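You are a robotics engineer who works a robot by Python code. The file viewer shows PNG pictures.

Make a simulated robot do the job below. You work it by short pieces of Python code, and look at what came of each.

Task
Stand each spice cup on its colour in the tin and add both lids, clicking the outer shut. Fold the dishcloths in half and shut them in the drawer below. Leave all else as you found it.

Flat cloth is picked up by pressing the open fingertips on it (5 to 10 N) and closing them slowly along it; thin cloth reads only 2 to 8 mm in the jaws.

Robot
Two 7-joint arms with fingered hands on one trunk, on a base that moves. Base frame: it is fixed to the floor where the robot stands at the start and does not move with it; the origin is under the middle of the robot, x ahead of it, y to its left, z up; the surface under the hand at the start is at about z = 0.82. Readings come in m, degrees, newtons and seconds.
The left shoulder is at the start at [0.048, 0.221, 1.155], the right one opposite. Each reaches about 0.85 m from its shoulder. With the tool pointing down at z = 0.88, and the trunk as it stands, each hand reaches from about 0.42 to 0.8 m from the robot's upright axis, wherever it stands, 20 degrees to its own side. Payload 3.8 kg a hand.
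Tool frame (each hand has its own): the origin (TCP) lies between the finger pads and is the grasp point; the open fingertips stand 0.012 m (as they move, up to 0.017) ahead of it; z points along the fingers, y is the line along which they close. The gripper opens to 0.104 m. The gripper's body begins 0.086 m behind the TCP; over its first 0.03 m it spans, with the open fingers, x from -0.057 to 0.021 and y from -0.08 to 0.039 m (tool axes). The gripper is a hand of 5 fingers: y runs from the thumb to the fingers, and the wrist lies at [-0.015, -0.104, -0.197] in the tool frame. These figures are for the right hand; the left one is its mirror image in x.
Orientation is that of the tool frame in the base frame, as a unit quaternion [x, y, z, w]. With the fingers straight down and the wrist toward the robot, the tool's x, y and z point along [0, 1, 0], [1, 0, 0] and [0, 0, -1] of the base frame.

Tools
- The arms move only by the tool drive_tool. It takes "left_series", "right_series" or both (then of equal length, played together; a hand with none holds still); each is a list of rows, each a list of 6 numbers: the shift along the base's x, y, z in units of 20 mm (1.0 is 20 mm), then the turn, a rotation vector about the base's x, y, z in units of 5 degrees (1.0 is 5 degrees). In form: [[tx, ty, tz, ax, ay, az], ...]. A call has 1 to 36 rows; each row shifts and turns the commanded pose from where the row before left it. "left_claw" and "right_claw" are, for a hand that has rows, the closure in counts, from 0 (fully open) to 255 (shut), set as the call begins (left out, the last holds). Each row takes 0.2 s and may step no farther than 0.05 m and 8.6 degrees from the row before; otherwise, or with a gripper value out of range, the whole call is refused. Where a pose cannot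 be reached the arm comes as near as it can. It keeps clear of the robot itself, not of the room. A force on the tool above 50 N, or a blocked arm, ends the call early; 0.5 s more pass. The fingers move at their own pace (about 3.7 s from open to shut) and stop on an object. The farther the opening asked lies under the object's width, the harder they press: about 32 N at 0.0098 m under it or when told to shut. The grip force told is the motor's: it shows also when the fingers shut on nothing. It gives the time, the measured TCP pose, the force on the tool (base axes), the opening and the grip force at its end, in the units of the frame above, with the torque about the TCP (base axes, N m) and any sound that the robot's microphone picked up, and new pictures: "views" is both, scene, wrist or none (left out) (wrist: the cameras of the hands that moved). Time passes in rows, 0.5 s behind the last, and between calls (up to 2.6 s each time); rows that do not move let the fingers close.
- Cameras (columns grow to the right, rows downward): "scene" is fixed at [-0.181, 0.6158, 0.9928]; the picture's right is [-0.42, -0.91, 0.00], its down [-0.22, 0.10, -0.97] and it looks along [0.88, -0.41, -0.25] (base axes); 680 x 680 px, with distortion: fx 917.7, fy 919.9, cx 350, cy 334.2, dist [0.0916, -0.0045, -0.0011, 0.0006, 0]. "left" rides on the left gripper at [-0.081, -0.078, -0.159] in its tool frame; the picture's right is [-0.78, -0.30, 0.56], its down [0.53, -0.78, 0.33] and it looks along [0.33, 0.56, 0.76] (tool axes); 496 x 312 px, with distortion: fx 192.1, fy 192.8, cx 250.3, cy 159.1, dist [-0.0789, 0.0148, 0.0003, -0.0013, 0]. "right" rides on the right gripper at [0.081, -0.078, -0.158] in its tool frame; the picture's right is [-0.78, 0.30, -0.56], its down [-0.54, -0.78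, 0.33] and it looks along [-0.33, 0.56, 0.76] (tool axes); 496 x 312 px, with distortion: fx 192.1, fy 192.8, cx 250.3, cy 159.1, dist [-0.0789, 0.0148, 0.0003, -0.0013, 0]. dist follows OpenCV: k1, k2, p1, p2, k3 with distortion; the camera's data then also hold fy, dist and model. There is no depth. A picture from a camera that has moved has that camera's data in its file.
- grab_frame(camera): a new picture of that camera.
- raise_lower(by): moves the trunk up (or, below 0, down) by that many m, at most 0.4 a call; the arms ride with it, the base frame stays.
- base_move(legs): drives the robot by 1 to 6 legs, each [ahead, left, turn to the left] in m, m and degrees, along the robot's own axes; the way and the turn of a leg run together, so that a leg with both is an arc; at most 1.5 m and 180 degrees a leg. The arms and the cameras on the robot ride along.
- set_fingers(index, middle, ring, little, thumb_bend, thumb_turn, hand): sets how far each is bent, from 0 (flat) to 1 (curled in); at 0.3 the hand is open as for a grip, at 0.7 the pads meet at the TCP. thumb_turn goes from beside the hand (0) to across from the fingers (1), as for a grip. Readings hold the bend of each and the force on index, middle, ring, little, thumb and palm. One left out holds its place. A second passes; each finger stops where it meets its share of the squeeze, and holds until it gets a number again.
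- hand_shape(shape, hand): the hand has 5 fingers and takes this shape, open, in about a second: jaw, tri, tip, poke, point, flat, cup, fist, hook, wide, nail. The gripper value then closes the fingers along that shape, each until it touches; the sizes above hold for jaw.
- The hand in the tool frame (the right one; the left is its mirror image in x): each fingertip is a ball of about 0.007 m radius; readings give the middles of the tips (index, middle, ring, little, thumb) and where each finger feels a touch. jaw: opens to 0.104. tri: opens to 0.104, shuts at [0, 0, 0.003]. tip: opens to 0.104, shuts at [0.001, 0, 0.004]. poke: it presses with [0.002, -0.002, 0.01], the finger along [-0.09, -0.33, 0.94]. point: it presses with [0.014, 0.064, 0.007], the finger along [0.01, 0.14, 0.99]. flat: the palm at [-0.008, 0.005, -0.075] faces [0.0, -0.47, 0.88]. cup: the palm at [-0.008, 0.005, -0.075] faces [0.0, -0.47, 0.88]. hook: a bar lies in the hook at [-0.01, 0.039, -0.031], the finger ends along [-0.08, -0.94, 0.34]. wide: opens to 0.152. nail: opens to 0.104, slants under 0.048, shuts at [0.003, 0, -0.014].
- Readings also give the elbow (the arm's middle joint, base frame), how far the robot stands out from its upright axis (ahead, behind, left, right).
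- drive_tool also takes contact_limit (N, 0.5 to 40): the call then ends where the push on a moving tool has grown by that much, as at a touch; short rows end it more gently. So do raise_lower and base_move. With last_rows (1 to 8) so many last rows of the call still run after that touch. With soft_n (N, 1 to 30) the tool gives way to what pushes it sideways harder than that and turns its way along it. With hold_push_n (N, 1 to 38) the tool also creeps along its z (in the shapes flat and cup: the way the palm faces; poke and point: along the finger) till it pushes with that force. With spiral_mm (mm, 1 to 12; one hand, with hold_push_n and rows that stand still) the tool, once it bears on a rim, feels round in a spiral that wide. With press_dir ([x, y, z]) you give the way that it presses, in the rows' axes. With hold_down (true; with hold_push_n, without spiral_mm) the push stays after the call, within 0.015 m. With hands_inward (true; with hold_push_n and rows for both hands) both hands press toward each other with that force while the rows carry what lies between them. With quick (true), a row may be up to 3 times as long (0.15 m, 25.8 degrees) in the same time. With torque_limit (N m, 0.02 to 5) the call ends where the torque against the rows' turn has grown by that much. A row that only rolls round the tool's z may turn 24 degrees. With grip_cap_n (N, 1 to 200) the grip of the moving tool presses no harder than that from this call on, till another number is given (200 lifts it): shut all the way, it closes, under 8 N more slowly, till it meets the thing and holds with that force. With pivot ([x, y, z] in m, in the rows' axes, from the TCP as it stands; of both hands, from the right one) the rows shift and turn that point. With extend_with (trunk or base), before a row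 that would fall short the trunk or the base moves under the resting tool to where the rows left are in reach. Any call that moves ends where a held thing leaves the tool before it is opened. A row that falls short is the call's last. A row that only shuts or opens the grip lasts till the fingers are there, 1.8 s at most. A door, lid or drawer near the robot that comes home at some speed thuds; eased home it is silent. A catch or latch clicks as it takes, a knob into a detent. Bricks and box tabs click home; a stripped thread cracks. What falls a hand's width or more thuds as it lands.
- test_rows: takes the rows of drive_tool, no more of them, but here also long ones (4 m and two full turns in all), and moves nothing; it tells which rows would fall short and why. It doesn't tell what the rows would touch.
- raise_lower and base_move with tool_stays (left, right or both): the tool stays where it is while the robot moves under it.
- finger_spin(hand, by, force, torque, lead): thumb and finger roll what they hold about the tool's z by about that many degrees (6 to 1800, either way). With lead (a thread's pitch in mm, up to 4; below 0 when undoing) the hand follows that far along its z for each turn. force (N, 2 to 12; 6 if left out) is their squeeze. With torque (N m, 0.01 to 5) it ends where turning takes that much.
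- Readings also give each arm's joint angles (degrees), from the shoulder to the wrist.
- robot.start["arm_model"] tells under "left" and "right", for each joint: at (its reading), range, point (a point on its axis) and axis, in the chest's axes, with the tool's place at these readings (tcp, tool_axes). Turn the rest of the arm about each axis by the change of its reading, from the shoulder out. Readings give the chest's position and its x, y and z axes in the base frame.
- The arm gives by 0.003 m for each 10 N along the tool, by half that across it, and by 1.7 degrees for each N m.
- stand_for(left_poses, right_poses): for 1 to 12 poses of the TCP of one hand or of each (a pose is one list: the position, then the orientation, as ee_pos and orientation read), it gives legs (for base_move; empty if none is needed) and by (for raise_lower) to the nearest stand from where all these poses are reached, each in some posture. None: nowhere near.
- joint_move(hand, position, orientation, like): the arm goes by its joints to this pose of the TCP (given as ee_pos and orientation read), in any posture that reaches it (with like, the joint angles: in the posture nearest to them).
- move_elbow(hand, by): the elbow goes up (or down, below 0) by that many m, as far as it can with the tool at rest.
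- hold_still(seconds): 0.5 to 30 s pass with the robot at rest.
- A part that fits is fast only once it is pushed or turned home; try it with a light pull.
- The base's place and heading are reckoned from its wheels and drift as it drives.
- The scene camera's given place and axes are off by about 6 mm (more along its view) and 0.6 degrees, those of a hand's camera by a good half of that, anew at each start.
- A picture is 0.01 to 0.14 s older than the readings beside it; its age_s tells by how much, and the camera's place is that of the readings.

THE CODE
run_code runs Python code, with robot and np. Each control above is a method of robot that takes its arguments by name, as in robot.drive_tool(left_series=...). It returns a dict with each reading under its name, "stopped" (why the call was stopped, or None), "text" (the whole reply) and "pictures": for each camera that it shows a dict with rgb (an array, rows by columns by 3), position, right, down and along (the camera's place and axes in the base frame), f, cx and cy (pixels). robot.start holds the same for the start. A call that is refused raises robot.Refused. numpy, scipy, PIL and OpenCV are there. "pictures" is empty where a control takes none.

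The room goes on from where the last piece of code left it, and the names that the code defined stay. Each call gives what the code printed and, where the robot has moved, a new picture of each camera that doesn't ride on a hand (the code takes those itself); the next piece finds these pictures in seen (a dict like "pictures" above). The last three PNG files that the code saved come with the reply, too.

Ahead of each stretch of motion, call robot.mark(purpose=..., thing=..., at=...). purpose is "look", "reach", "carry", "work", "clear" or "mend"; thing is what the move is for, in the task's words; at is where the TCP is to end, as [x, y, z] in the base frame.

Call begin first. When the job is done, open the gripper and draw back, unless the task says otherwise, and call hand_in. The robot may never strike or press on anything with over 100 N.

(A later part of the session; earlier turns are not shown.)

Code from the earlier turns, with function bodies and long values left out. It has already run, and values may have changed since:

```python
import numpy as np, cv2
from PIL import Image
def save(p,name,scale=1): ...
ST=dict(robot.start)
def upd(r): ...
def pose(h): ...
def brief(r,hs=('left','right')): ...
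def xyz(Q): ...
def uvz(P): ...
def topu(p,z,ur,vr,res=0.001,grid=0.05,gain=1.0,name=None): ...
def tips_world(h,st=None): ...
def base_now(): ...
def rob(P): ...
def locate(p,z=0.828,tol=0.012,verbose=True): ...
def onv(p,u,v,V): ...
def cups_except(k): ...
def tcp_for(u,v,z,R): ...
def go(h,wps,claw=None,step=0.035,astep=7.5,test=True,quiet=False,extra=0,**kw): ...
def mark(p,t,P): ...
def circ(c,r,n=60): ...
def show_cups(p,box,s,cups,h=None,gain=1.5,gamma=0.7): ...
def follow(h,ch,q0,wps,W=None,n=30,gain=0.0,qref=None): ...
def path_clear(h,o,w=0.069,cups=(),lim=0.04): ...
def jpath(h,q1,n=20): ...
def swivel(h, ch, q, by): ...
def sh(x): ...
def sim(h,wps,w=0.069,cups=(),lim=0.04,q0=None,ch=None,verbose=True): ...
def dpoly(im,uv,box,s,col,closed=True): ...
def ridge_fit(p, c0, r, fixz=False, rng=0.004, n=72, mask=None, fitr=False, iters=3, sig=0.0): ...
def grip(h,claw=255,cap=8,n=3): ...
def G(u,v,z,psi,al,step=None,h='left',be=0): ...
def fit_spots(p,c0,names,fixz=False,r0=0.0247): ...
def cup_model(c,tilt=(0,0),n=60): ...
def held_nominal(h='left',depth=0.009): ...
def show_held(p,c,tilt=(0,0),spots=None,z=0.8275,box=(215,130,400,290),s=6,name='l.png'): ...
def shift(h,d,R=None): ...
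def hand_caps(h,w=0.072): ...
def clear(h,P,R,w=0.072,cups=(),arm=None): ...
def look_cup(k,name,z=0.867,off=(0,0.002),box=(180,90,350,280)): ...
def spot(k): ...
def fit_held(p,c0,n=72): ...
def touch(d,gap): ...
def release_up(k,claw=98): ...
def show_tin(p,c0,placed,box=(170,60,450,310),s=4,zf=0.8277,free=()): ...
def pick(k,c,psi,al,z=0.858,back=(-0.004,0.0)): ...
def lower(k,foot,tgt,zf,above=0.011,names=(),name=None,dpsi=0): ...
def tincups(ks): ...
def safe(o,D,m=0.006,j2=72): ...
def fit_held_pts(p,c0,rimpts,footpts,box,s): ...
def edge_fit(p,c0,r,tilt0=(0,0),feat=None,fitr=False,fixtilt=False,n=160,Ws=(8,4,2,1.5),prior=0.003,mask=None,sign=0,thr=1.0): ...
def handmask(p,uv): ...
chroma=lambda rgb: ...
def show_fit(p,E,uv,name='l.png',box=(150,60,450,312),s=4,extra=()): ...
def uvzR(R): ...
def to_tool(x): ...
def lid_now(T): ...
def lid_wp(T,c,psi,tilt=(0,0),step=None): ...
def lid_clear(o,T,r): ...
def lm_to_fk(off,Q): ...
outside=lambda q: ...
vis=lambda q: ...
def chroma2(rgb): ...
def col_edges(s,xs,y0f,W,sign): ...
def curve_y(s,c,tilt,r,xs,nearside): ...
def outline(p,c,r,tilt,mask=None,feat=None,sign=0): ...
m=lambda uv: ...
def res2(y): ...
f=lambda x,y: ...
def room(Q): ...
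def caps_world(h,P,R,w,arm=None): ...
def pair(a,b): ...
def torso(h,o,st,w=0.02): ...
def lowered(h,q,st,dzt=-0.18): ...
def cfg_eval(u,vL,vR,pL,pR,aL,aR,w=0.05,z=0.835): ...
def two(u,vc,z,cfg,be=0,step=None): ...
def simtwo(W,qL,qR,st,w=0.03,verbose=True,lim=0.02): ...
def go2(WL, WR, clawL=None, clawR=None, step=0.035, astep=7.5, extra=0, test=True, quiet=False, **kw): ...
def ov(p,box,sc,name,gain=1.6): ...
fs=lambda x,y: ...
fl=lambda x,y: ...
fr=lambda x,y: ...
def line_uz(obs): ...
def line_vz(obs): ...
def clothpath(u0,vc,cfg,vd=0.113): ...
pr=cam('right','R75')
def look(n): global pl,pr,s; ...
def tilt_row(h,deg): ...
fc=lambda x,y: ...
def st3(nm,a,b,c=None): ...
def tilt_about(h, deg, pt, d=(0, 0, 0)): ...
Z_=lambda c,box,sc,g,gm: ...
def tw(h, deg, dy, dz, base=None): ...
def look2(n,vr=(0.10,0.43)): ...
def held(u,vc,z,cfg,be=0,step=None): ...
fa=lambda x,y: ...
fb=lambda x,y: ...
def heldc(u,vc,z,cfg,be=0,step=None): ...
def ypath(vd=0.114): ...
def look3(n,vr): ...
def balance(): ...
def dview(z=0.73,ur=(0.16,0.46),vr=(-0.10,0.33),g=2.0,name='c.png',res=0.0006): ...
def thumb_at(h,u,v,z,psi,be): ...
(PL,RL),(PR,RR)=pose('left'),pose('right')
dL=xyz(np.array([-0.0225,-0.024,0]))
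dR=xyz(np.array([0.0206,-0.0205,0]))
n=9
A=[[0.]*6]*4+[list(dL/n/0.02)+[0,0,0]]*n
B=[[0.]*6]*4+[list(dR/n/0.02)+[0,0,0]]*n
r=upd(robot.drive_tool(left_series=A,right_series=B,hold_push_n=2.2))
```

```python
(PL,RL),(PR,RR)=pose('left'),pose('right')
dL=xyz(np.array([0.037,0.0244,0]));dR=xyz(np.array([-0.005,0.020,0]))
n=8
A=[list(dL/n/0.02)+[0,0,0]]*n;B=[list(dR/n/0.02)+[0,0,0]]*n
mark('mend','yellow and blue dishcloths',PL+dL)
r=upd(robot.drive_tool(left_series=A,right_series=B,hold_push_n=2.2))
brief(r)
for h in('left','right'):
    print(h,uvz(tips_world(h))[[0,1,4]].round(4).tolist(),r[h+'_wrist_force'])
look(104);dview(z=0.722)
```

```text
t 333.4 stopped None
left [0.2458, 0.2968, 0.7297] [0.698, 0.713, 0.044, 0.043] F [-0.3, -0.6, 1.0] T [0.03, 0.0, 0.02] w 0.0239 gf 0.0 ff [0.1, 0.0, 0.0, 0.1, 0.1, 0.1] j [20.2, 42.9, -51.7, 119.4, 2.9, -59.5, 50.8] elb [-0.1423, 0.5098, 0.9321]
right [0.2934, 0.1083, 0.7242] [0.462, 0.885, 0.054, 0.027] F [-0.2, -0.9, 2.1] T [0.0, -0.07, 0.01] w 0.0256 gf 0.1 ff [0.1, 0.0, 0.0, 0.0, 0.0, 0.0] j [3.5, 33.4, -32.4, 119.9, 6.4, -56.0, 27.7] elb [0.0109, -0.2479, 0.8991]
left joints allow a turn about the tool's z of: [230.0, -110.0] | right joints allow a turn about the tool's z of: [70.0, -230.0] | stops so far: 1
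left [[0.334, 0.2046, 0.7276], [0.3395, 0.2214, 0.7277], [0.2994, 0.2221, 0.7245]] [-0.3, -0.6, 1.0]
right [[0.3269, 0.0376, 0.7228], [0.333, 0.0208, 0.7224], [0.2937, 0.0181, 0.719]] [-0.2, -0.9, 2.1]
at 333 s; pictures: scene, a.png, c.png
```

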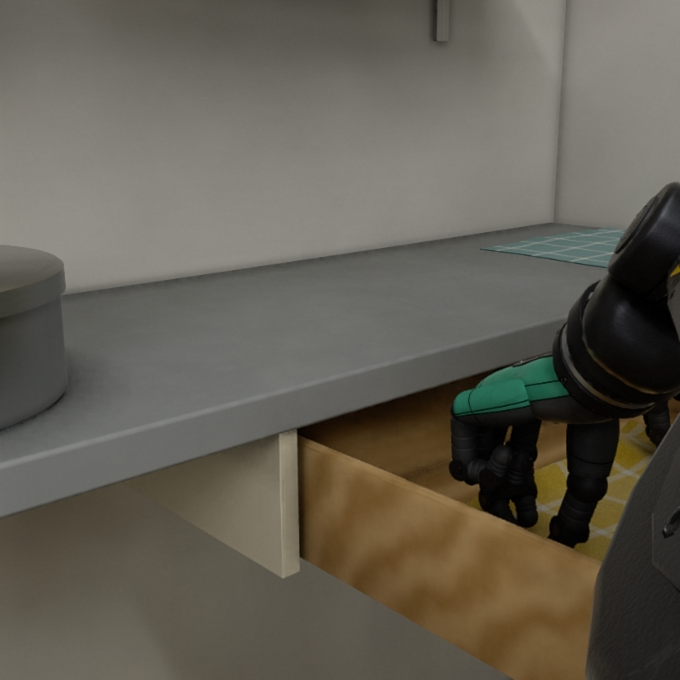

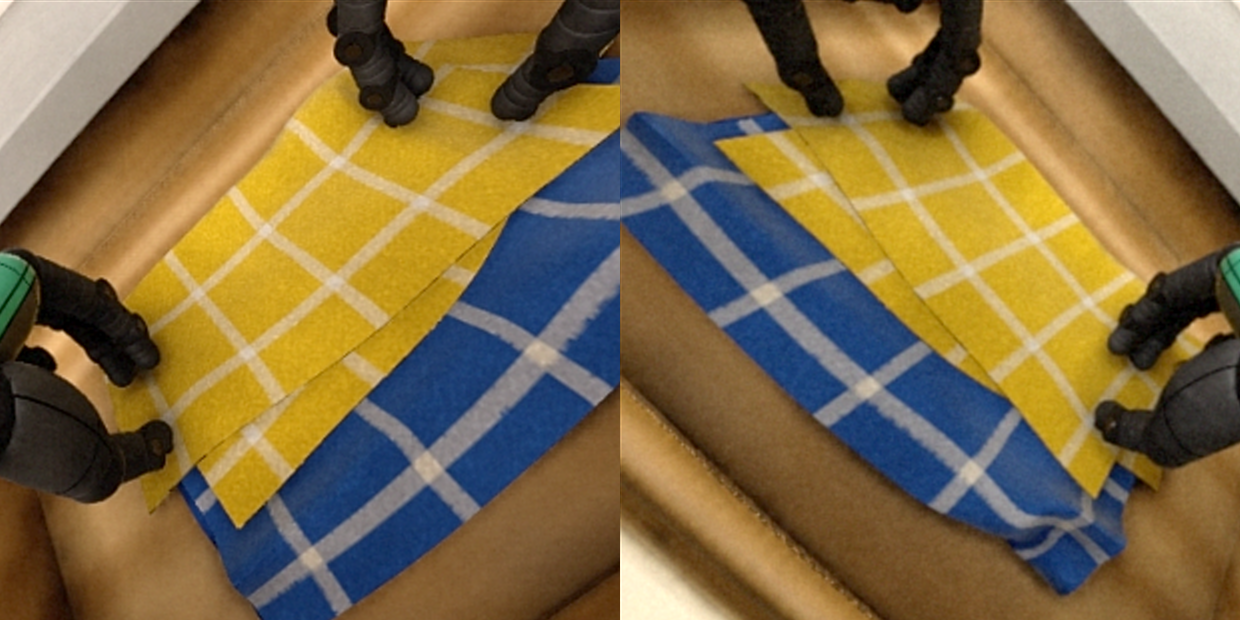

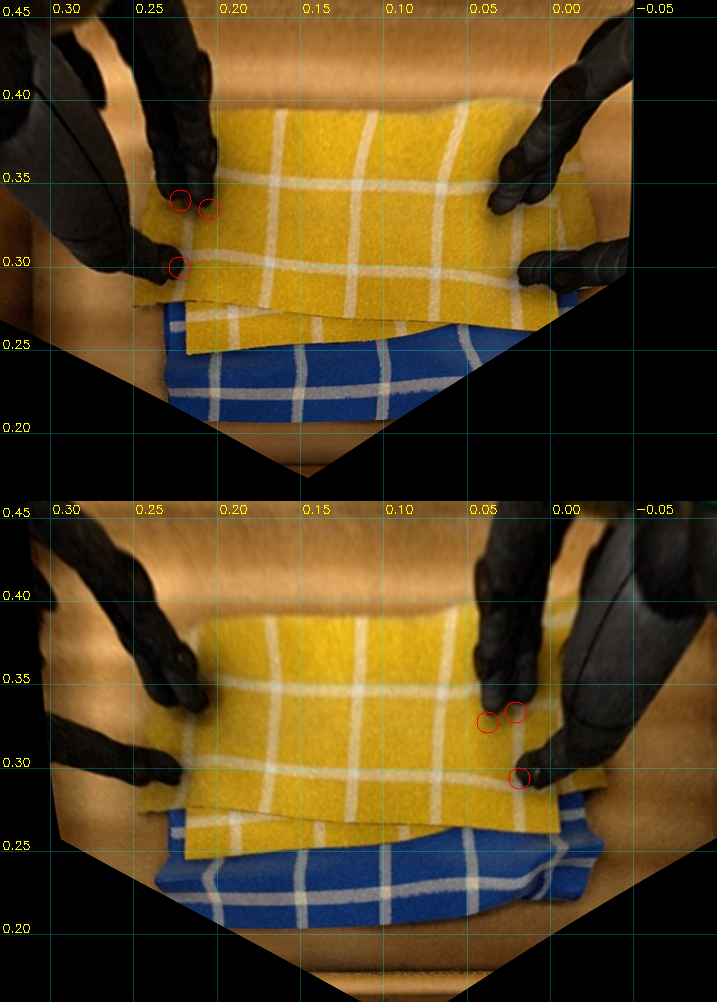

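```python
P,R=pose('left')
t_new=np.array([0,-0.042,0.0095])
tgt=xyz([0.258,0.205,0.7335])-R.apply(t_new)
print(uvz(tgt),ST['left_fingertips'])
mark('mend','yellow dishcloth',tgt)
r=go('left',[(P+np.array([0,0,0.014]),R,0.008),(tgt+np.array([0,0,0.002]),R,0.006),(tgt,R)],claw=84,extra=2)
print(uvz(tips_world('left'))[[0,1,4]].round(4).tolist(),r['left_wrist_force'],r['right_wrist_force'])
look(105);dview(z=0.722)
```

```text
[0.2972 0.1947 0.7481] [[-0.0085, 0.0183, 0.0044], [0.0092, 0.0193, 0.0044], [0.025, -0.0072, -0.0555], [0.0366, -0.0084, -0.0618], [-0.0004, -0.0197, 0.0028]]
t 335.7 stopped None
left [0.2322, 0.2688, 0.7477] [0.698, 0.713, 0.045, 0.044] F [0.1, 0.0, 0.0] T [0.0, 0.0, 0.0] w 0.0696 gf 0.1 ff [0.0, 0.1, 0.0, 0.0, 0.1, 0.0] j [19.3, 40.5, -52.9, 124.0, -0.1, -65.4, 51.5] elb [-0.142, 0.5001, 0.9239]
left joints allow a turn about the tool's z of: [240.0, -100.0] | stops so far: 1
uvz [0.2973 0.1944 0.7477] elbow [0.0013 0.5199 0.9239] err [ 0.1945 -0.2331 -0.3878]
[[0.3362, 0.1745, 0.75], [0.3408, 0.1931, 0.7482], [0.2572, 0.2064, 0.7392]] [0.1, 0.0, 0.0] [-0.9, -0.7, 2.7]
at 336 s; pictures: scene, a.png, c.png
```

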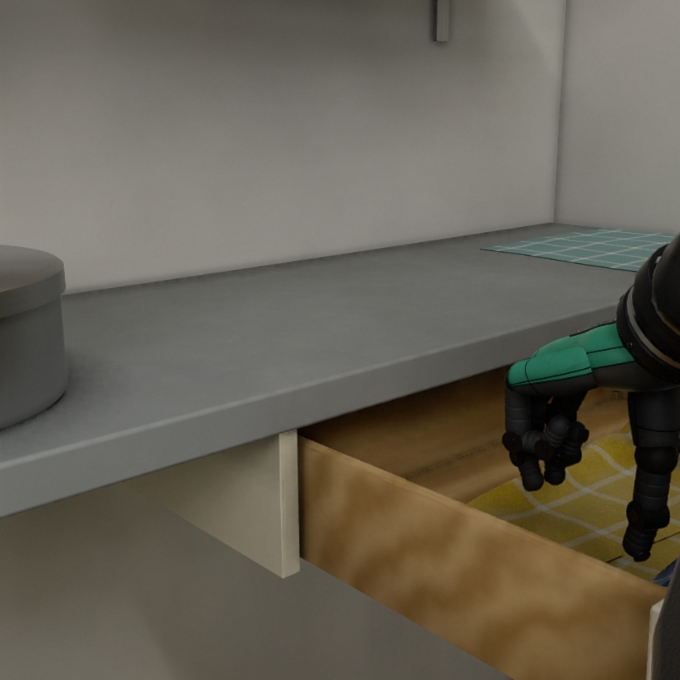

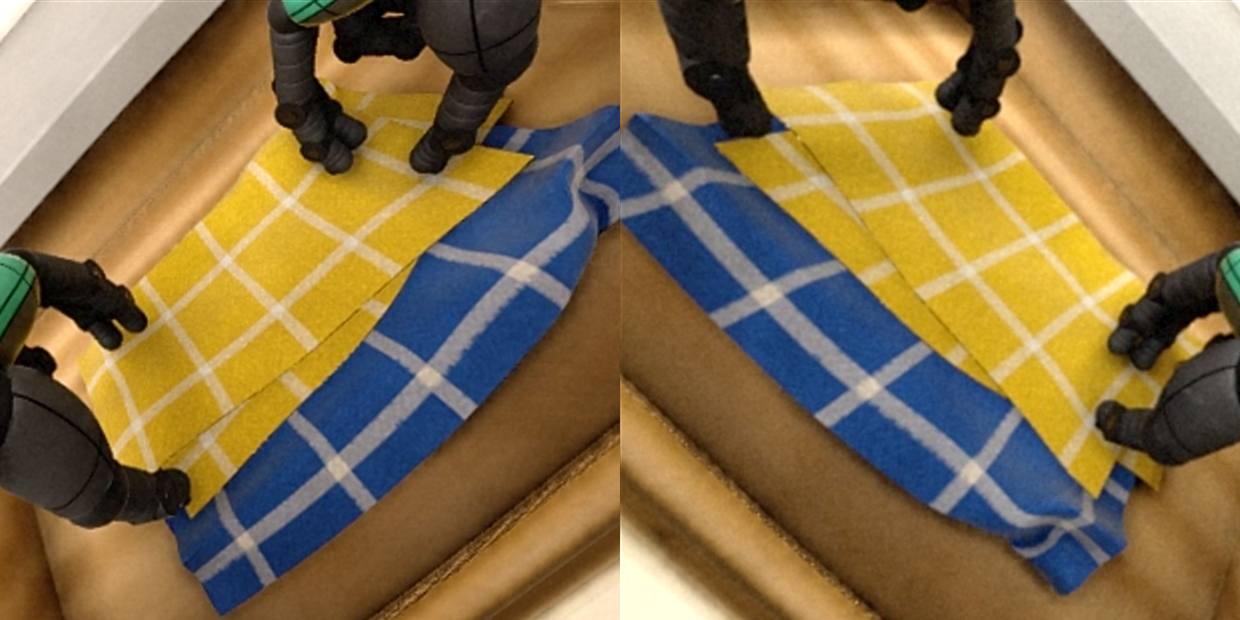

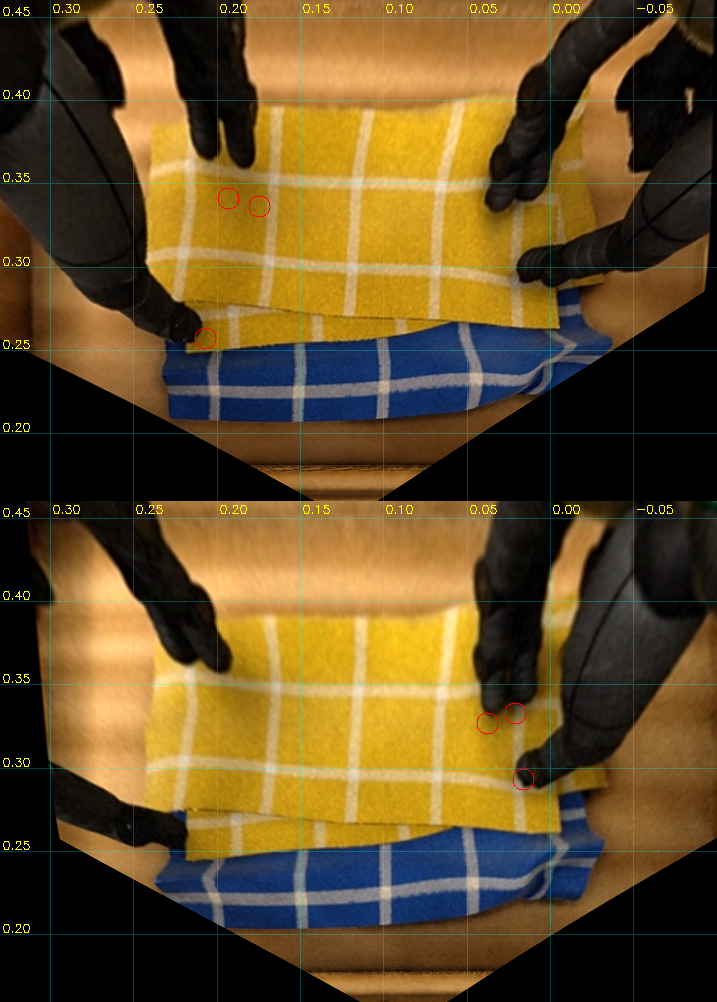

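```python
P,R=pose('left')
mark('mend','yellow dishcloth',P+[0,0,-0.015])
rows=[[0,0,-0.2,0,0,0]]*2+[[0.]*6]*7
r=upd(robot.drive_tool(left_series=rows,hold_push_n=5,press_dir=[0,0,-1],hold_down=True))
brief(r)
print(uvz(tips_world('left'))[[0,1,4]].round(4).tolist(),r['left_wrist_force'],r['right_wrist_force'])
look(106);dview(z=0.722)
```

```text
t 337.9 stopped None
left [0.232, 0.2691, 0.7305] [0.699, 0.713, 0.044, 0.042] F [0.4, 0.4, 5.3] T [0.05, 0.23, -0.01] w 0.0692 gf 0.2 ff [0.0, 0.1, 0.0, 0.1, 0.0, 0.1] j [18.4, 39.9, -53.4, 121.4, -1.5, -63.1, 51.9] elb [-0.1449, 0.4969, 0.921]
right [0.2931, 0.1085, 0.7247] [0.462, 0.885, 0.054, 0.027] F [-1.1, 0.0, 3.4] T [0.0, -0.03, -0.03] w 0.0222 gf 0.1 ff [0.1, 0.0, 0.0, 0.1, 0.1, 0.1] j [3.5, 33.4, -32.3, 120.0, 6.5, -56.1, 27.7] elb [0.0109, -0.2479, 0.8991]
left joints allow a turn about the tool's z of: [240.0, -100.0] | stops so far: 1
[[0.336, 0.1748, 0.7326], [0.3407, 0.1934, 0.7309], [0.2567, 0.2049, 0.722]] [0.4, 0.4, 5.3] [-1.1, 0.0, 3.4]
at 338 s; pictures: scene, a.png, c.png
```

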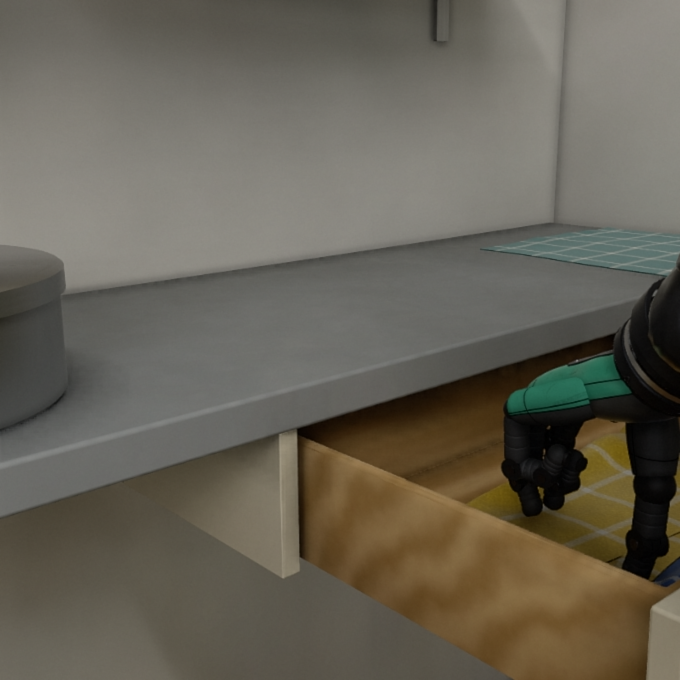

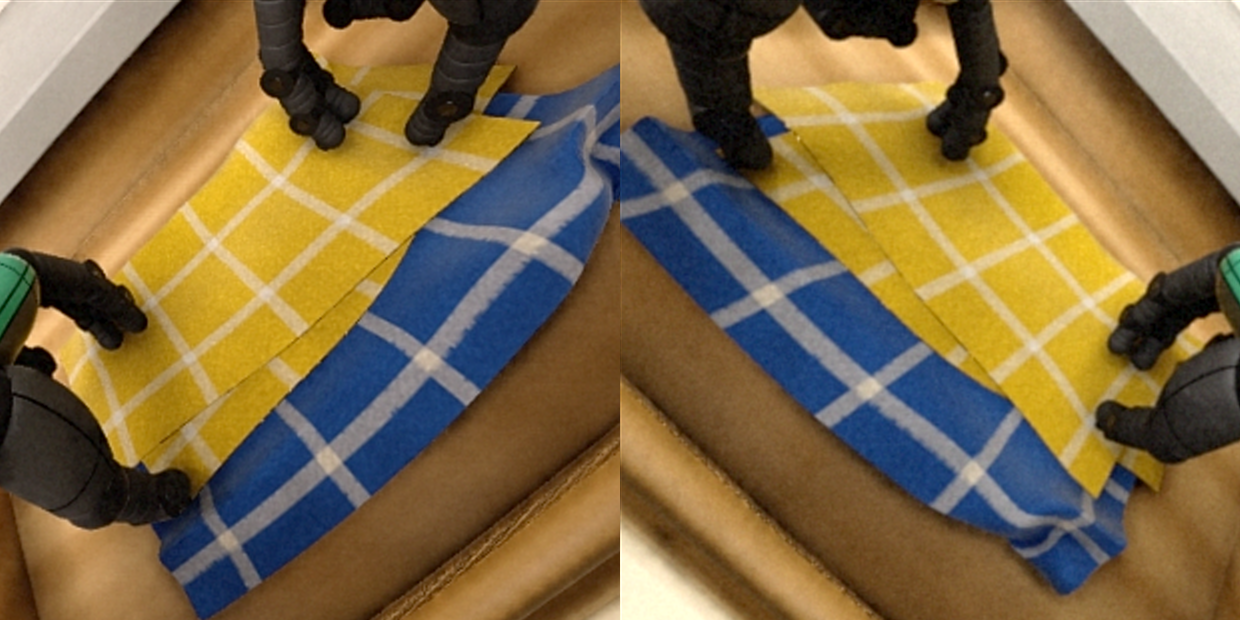

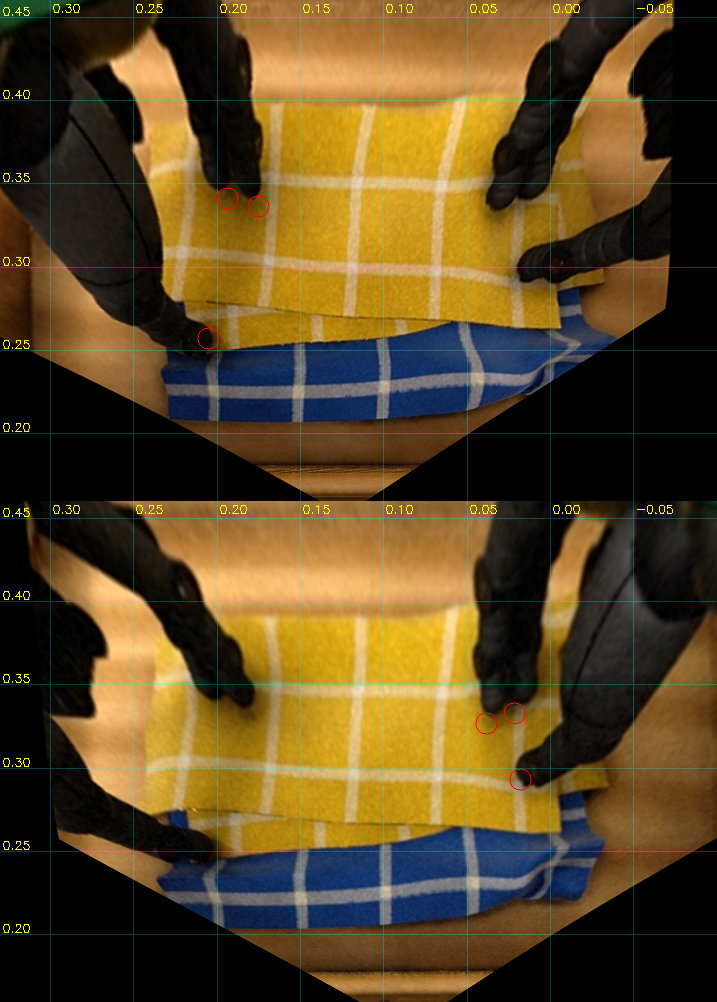

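```python
P,R=pose('right');dR=xyz(np.array([0.011,-0.014,0]));n=6
mark('mend','yellow dishcloth',P+dR)
r=upd(robot.drive_tool(right_series=[list(dR/n/0.02)+[0,0,0]]*n,hold_push_n=1.8,press_dir=[0,0,-1]))
brief(r)
print(uvz(tips_world('right'))[[0,1,4]].round(4).tolist(),r['left_wrist_force'],r['right_wrist_force'])
look(107);dview(z=0.722)
```

```text
t 339.6 stopped None
left [0.232, 0.269, 0.7304] [0.699, 0.713, 0.044, 0.042] F [0.4, 0.6, 5.8] T [0.04, 0.23, -0.01] w 0.069 gf 0.0 ff [0.0, 0.1, 0.1, 0.1, 0.0, 0.0] j [18.4, 39.9, -53.4, 121.4, -1.5, -63.1, 51.9] elb [-0.1449, 0.4969, 0.921]
right [0.3072, 0.0982, 0.7248] [0.462, 0.885, 0.054, 0.026] F [-1.8, 0.4, 2.9] T [0.03, -0.02, -0.03] w 0.0234 gf 0.0 ff [0.0, 0.0, 0.1, 0.1, 0.1, 0.0] j [4.6, 34.9, -31.0, 118.6, 9.7, -54.9, 26.6] elb [0.0181, -0.253, 0.904]
right joints allow a turn about the tool's z of: [80.0, -220.0] | stops so far: 1
[[0.3373, 0.024, 0.7234], [0.3434, 0.0073, 0.7229], [0.3037, 0.0034, 0.719]] [0.4, 0.6, 5.8] [-1.8, 0.4, 2.9]
at 340 s; pictures: scene, a.png, c.png
```

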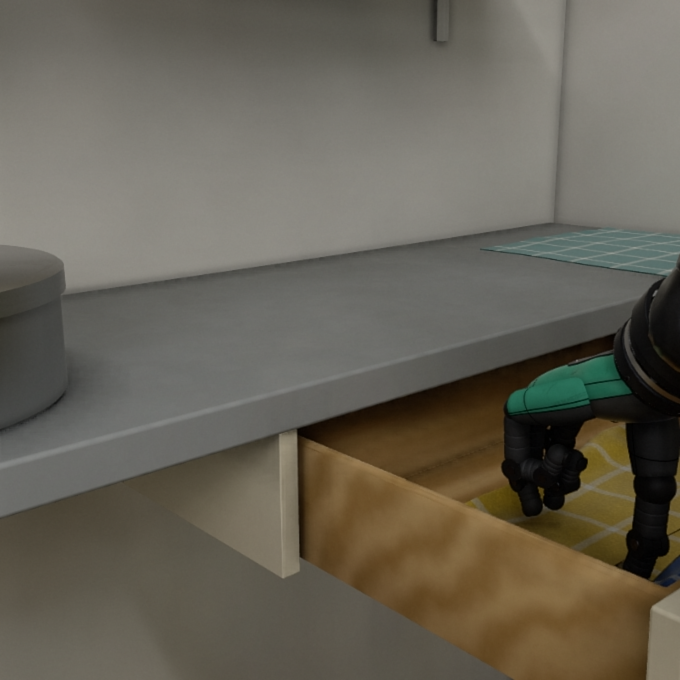

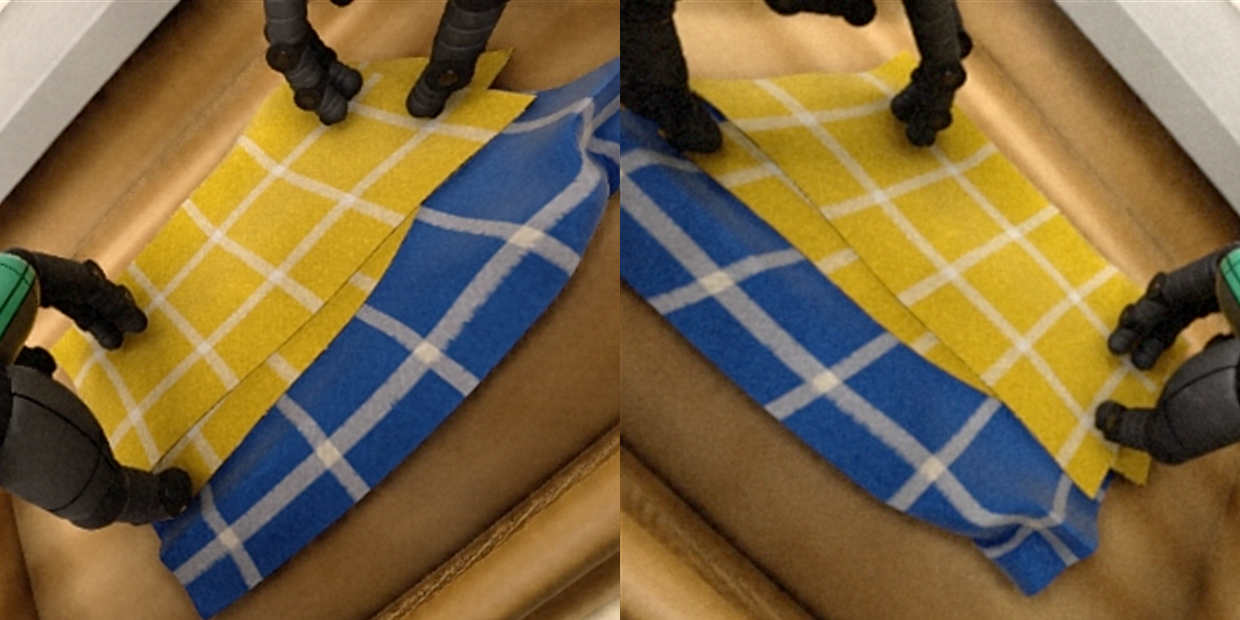

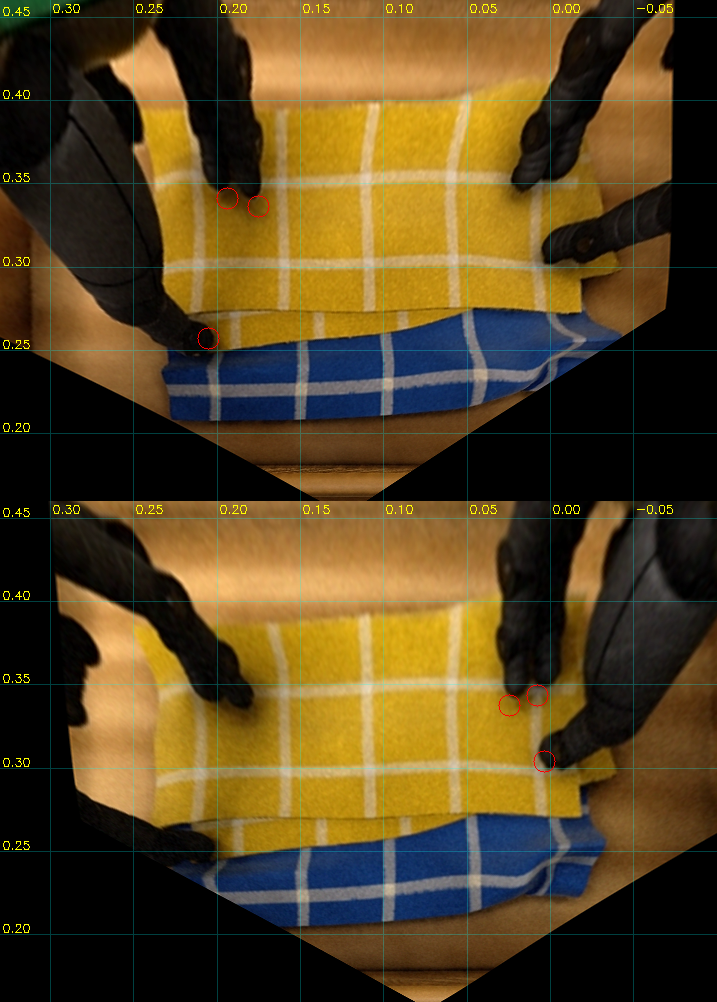

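```python
P,R=pose('right');dR=xyz(np.array([0.008,-0.015,0]));n=6
mark('mend','yellow dishcloth',P+dR)
r=upd(robot.drive_tool(right_series=[list(dR/n/0.02)+[0,0,0]]*n,hold_push_n=1.6,press_dir=[0,0,-1]))
brief(r)
print(uvz(tips_world('right'))[[0,1,4]].round(4).tolist(),r['left_wrist_force'],r['right_wrist_force'])
look(108);dview(z=0.722)
```

```text
t 341.3 stopped None
left [0.2329, 0.2687, 0.7308] [0.698, 0.713, 0.043, 0.042] F [0.6, -0.4, 6.2] T [0.03, 0.24, 0.03] w 0.0716 gf 0.0 ff [0.0, 0.0, 0.0, 0.0, 0.1, 0.0] j [18.5, 39.8, -53.4, 121.4, -1.4, -63.1, 51.9] elb [-0.1439, 0.4962, 0.9212]
right [0.32, 0.0859, 0.7249] [0.462, 0.885, 0.055, 0.027] F [-0.7, 0.1, 1.4] T [0.05, -0.02, 0.0] w 0.0243 gf 0.0 ff [0.0, 0.1, 0.1, 0.0, 0.1, 0.1] j [5.2, 36.7, -29.7, 117.6, 12.6, -53.4, 25.5] elb [0.024, -0.2609, 0.9089]
right joints allow a turn about the tool's z of: [80.0, -220.0] | stops so far: 1
[[0.3463, 0.0087, 0.7235], [0.3524, -0.008, 0.7231], [0.3126, -0.012, 0.719]] [0.6, -0.4, 6.2] [-0.7, 0.1, 1.4]
at 341 s; pictures: scene, a.png, c.png
```

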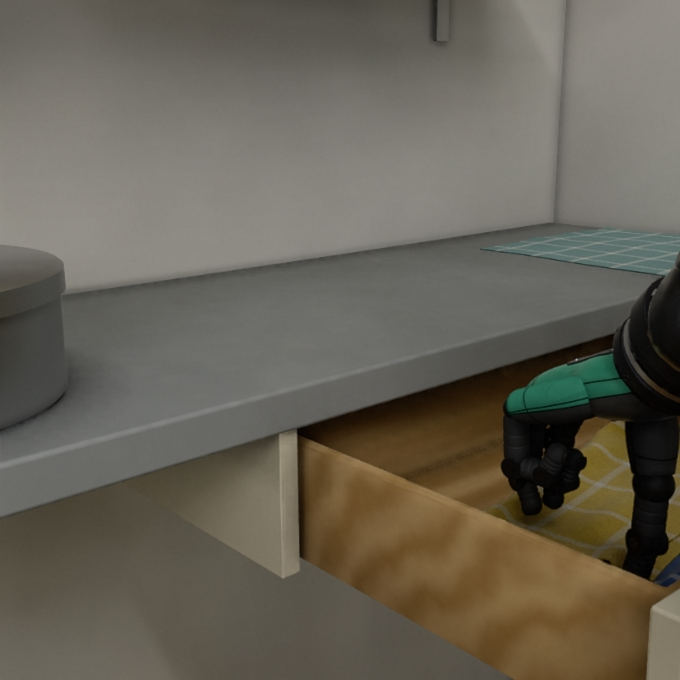

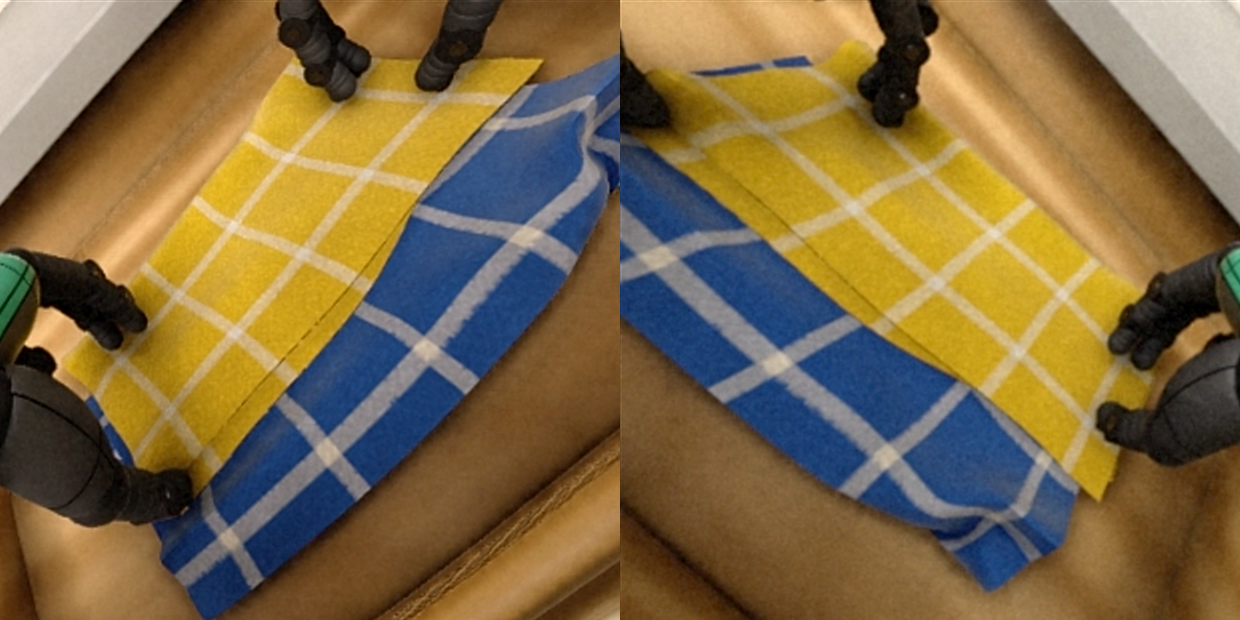

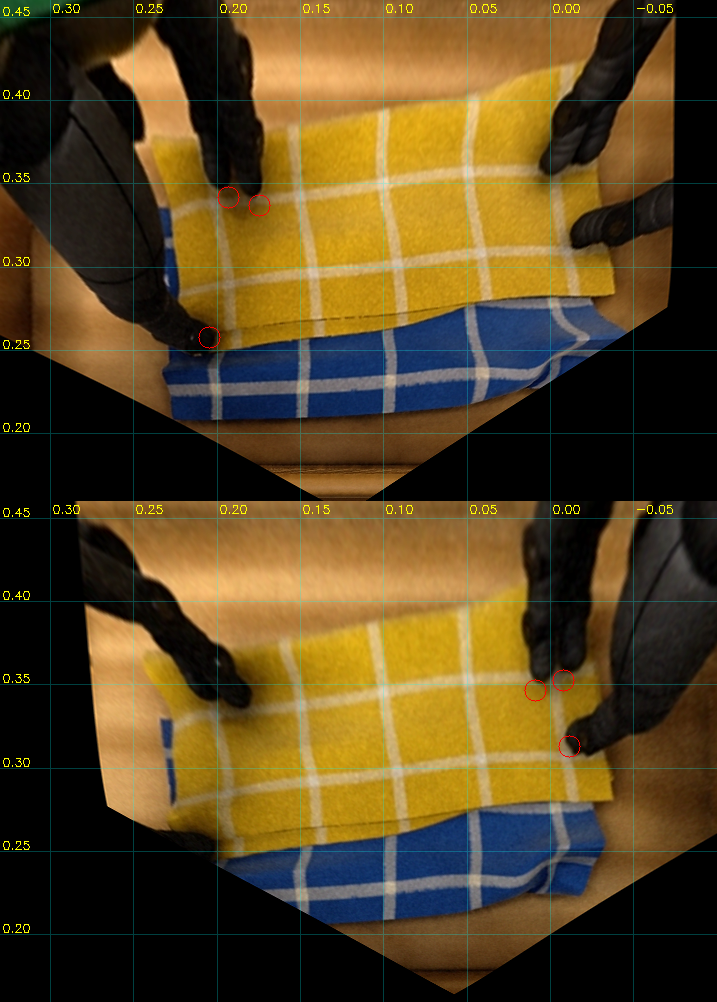

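```python
qL=np.array(ST['left_joint angles']);qR=np.array(ST['right_joint angles'])
W=[(shift('left',[0,0,0.025]),shift('right',[0,0,0.025])),
   (G(0.315,0.215,0.85,-15,0,h='left',be=3),G(0.335,-0.01,0.85,18,0,h='right',be=3)),
   (G(0.38,0.28,0.885,-15,0,h='left'),G(0.45,-0.10,0.885,14,0,h='right')),
   (G(0.43,0.32,0.885,-15,0,h='left'),G(0.558,-0.172,0.855,10,0,h='right',be=-1.3))]
Wd=[(W[-1][0],G(0.558,-0.172,0.8245,10,0,h='right',be=-1.3)),(W[-1][0],G(0.55,0.0,0.8245,10,0,h='right',be=-1.3)),(W[-1][0],G(0.545,0.135,0.8245,10,0,h='right',be=-1.3))]
o=simtwo(W+Wd,qL,qR,None,0.06,verbose=True,lim=0.025)
go2([w[0] for w in W],[w[1] for w in W],test='only')
```

```text
wp 0 [ 20.  40. -52. 125.   1. -67.  51.] elb [0.   0.52 0.92] err 0.0001
  wp 1 [ 30.  42. -44. 133.  21. -82.  44.] elb [0.04 0.53 0.95] err 0.0001
  wp 2 [ 38.  46. -35. 122.  38. -81.  33.] elb [0.07 0.54 0.98] err 0.0001
  wp 3 [ 42.  46. -33. 111.  43. -76.  24.] elb [0.08 0.54 0.99] err 0.0001
  wp 4 [ 42.  46. -33. 111.  43. -76.  24.] elb [0.08 0.54 0.99] err 0.0001
  wp 5 [ 42.  46. -33. 111.  43. -76.  24.] elb [0.08 0.54 0.99] err 0.0001
  wp 6 [ 42.  46. -33. 111.  43. -76.  24.] elb [0.08 0.54 0.99] err 0.0001
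   {'dfloor': (-0.0015, 'thumb', 0)}
  left err 0.0001 j2max 46 j2min 40 j4 111..133 j6min -82 {'dfloor': (-0.0015, 'thumb', 0)} torso (0.259, 'forearm', array([0.14, 0.3 , 0.92]))
  wp 0 [  6.  38. -29. 121.  14. -57.  26.] elb [-0.05 -0.26  0.91] err 0.0001
  wp 1 [ 18.  38. -25. 130.  26. -79.  26.] elb [ 0.   -0.27  0.92] err 0.0001
  wp 2 [ 37.  37. -20. 105.  39. -81.  13.] elb [ 0.08 -0.26  0.96] err 0.0001
  wp 3 [ 54.  30. -23.  68.  40. -70.  -2.] elb [ 0.14 -0.23  0.99] err 0.0001
  wp 4 [ 52.  29. -23.  66.  39. -66.  -3.] elb [ 0.14 -0.23  0.98] err 0.0001
  wp 5 [ 53.  15. -33.  72.  24. -70.  16.] elb [ 0.16 -0.16  0.97] err 0.0001
  wp 6 [ 58.  -0. -40.  61.  15. -70.  27.] elb [ 0.17 -0.07  0.98] err 0.0001
   {'counter': (-0.007, 'thumb', 49), 'case': (0.0171, 'index', 52), 'dfloor': (-0.007, 'thumb', 0)}
  right err 0.0001 j2max 39 j2min -0 j4 61..130 j6min -81 {'counter': (-0.007, 'thumb', 49), 'case': (0.0171, 'index', 52), 'dfloor': (-0.007, 'thumb', 0)} torso (0.28, 'elbow', array([ 0.17, -0.07,  0.98]))
  pair (0.053, 'camera', 'camera')
test ok 13
at 341 s; pictures: scene
```

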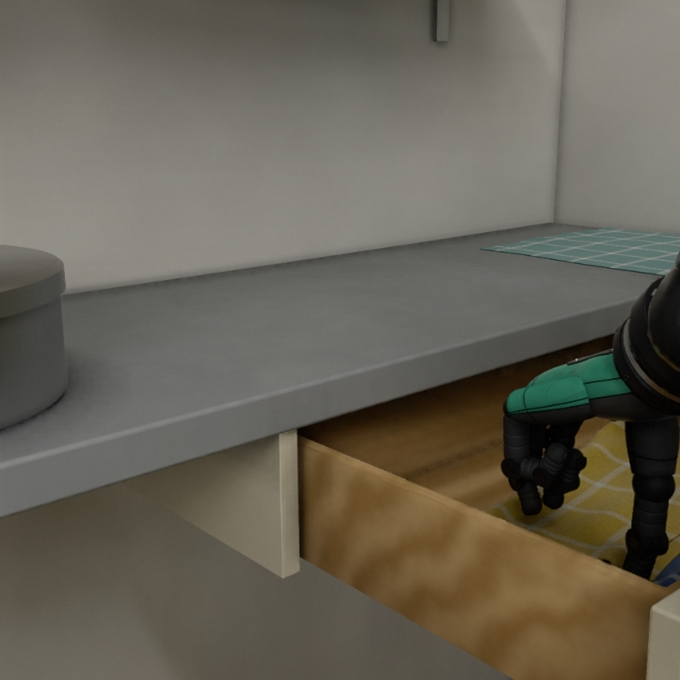

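```python
mark('clear','yellow dishcloth',W[1][0][0])
a=[(W[0][0][0],W[0][0][1],0.013),W[1][0]];b=[(W[0][1][0],W[0][1][1],0.013),W[1][1]]
r=go2(a,b,clawL=157)
look(109);dview(z=0.724)
```

```text
t 343.0 stopped None
left [0.2426, 0.2937, 0.8515] [0.701, 0.712, 0.018, 0.02] F [0.1, -0.3, -0.1] T [0.05, -0.01, 0.02] w 0.039 gf 0.1 ff [0.0, 0.0, 0.0, 0.0, 0.0, 0.0] j [29.7, 42.3, -43.9, 132.6, 20.5, -81.5, 44.5] elb [-0.1061, 0.521, 0.9479]
right [0.3237, 0.0826, 0.8533] [0.469, 0.883, 0.02, 0.012] F [-0.4, -0.7, -0.4] T [0.1, -0.07, 0.02] w 0.0238 gf 0.1 ff [0.0, 0.0, 0.0, 0.1, 0.1, 0.0] j [17.8, 38.2, -24.8, 130.4, 26.0, -79.7, 25.4] elb [0.0769, -0.254, 0.925]
left joints allow a turn about the tool's z of: [230.0, -70.0] | right joints allow a turn about the tool's z of: [80.0, -220.0] | stops so far: 1
left uvz [0.3142 0.2155 0.8515] elbow [0.0416 0.5301 0.9479] err [-0.641   0.3988 -2.4945]
right uvz [ 0.3339 -0.0098  0.8533] elbow [ 0.0039 -0.2654  0.925 ] err [-0.8728  0.2411 -0.6945]
at 343 s; pictures: scene, a.png, c.png
```

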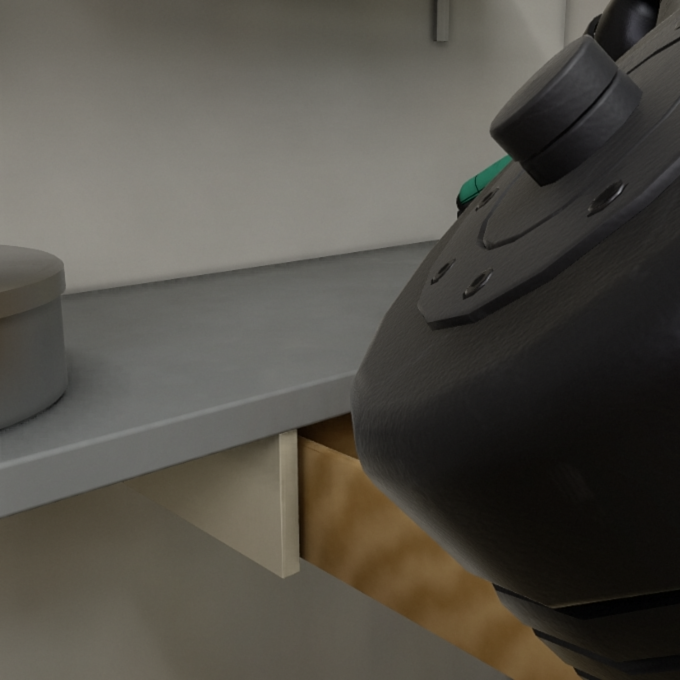

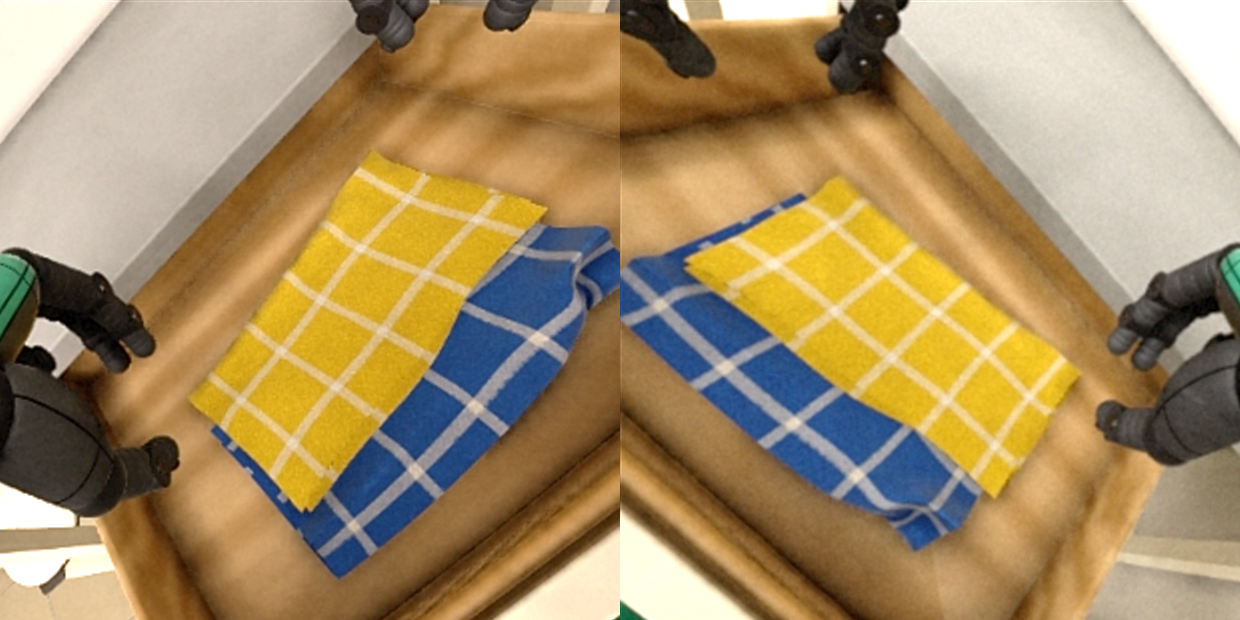

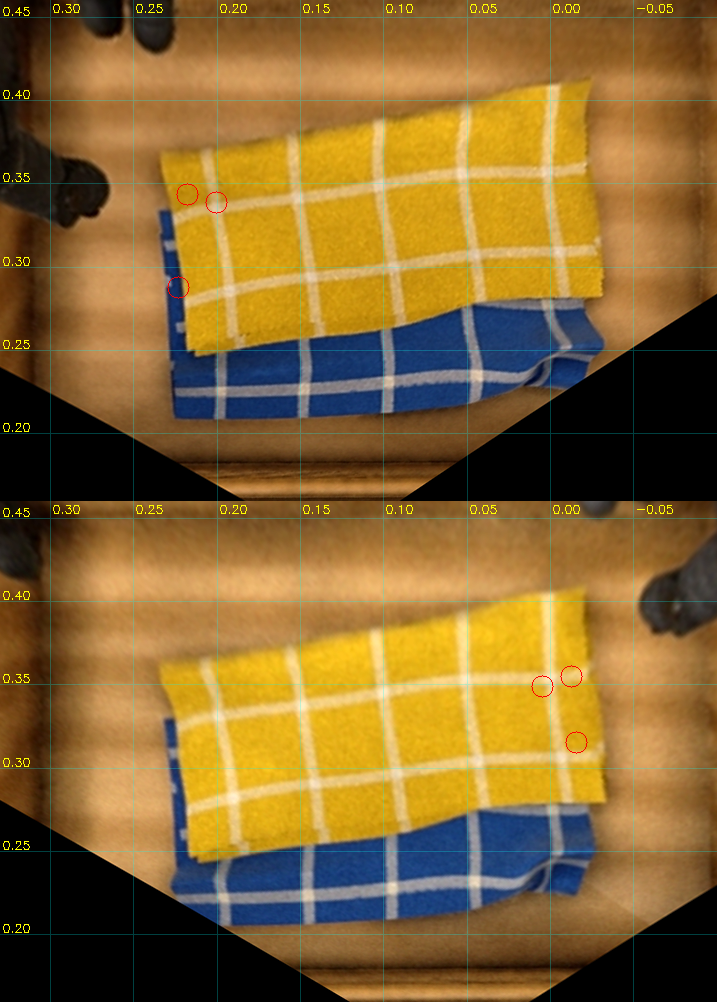

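```python
mark('reach','teal dishcloth',W[3][1][0])
r=go2([w[0] for w in W[2:]],[w[1] for w in W[2:]],clawR=98,step=0.03,extra=1)
look(110)
im=topu(pr,0.825,(0.40,0.74),(-0.44,-0.08),res=0.0005,grid=0.05,gain=1.8)
for t in uvz(tips_world('right'))[[0,1,4]]:cv2.circle(im,(int((-0.08-t[1])/0.0005),int((0.74-t[0])/0.0005)),14,(255,0,0),1)
Image.fromarray(im).save('c.png');save(pr,'b.png',2)
print(uvz(tips_world('right'))[[0,1,4]].round(4))
```

```text
t 346.0 stopped None
left [0.3258, 0.4264, 0.8884] [0.702, 0.713, 0.001, 0.001] F [0.0, -0.3, -0.2] T [0.03, -0.03, 0.02] w 0.0393 gf 0.1 ff [0.0, 0.0, 0.0, 0.0, 0.1, 0.0] j [41.4, 45.3, -32.5, 110.6, 42.9, -76.3, 24.1] elb [-0.0759, 0.5449, 0.987]
right [0.5839, -0.0117, 0.8588] [0.528, 0.849, -0.008, -0.003] F [-0.8, -0.6, -0.2] T [0.08, -0.12, 0.0] w 0.0644 gf 0.1 ff [0.0, 0.0, 0.0, 0.0, 0.1, 0.1] j [53.2, 29.9, -22.6, 69.0, 39.7, -69.7, -2.6] elb [0.197, -0.1831, 0.9908]
left joints allow a turn about the tool's z of: [180.0, -150.0] | right joints allow a turn about the tool's z of: [100.0, -50.0] | stops so far: 1
left uvz [0.4307 0.3201 0.8884] elbow [0.0772 0.5447 0.987 ] err [ 0.7108  0.0793 -0.6   ]
right uvz [ 0.5581 -0.1722  0.8588] elbow [ 0.1389 -0.2303  0.9908] err [-0.0336 -0.2072 -0.199 ]
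[[ 0.5945 -0.1569  0.8539]
 [ 0.5983 -0.1744  0.8547]
 [ 0.5189 -0.1788  0.8568]]
at 346 s; pictures: scene, a.png, c.png, b.png
```

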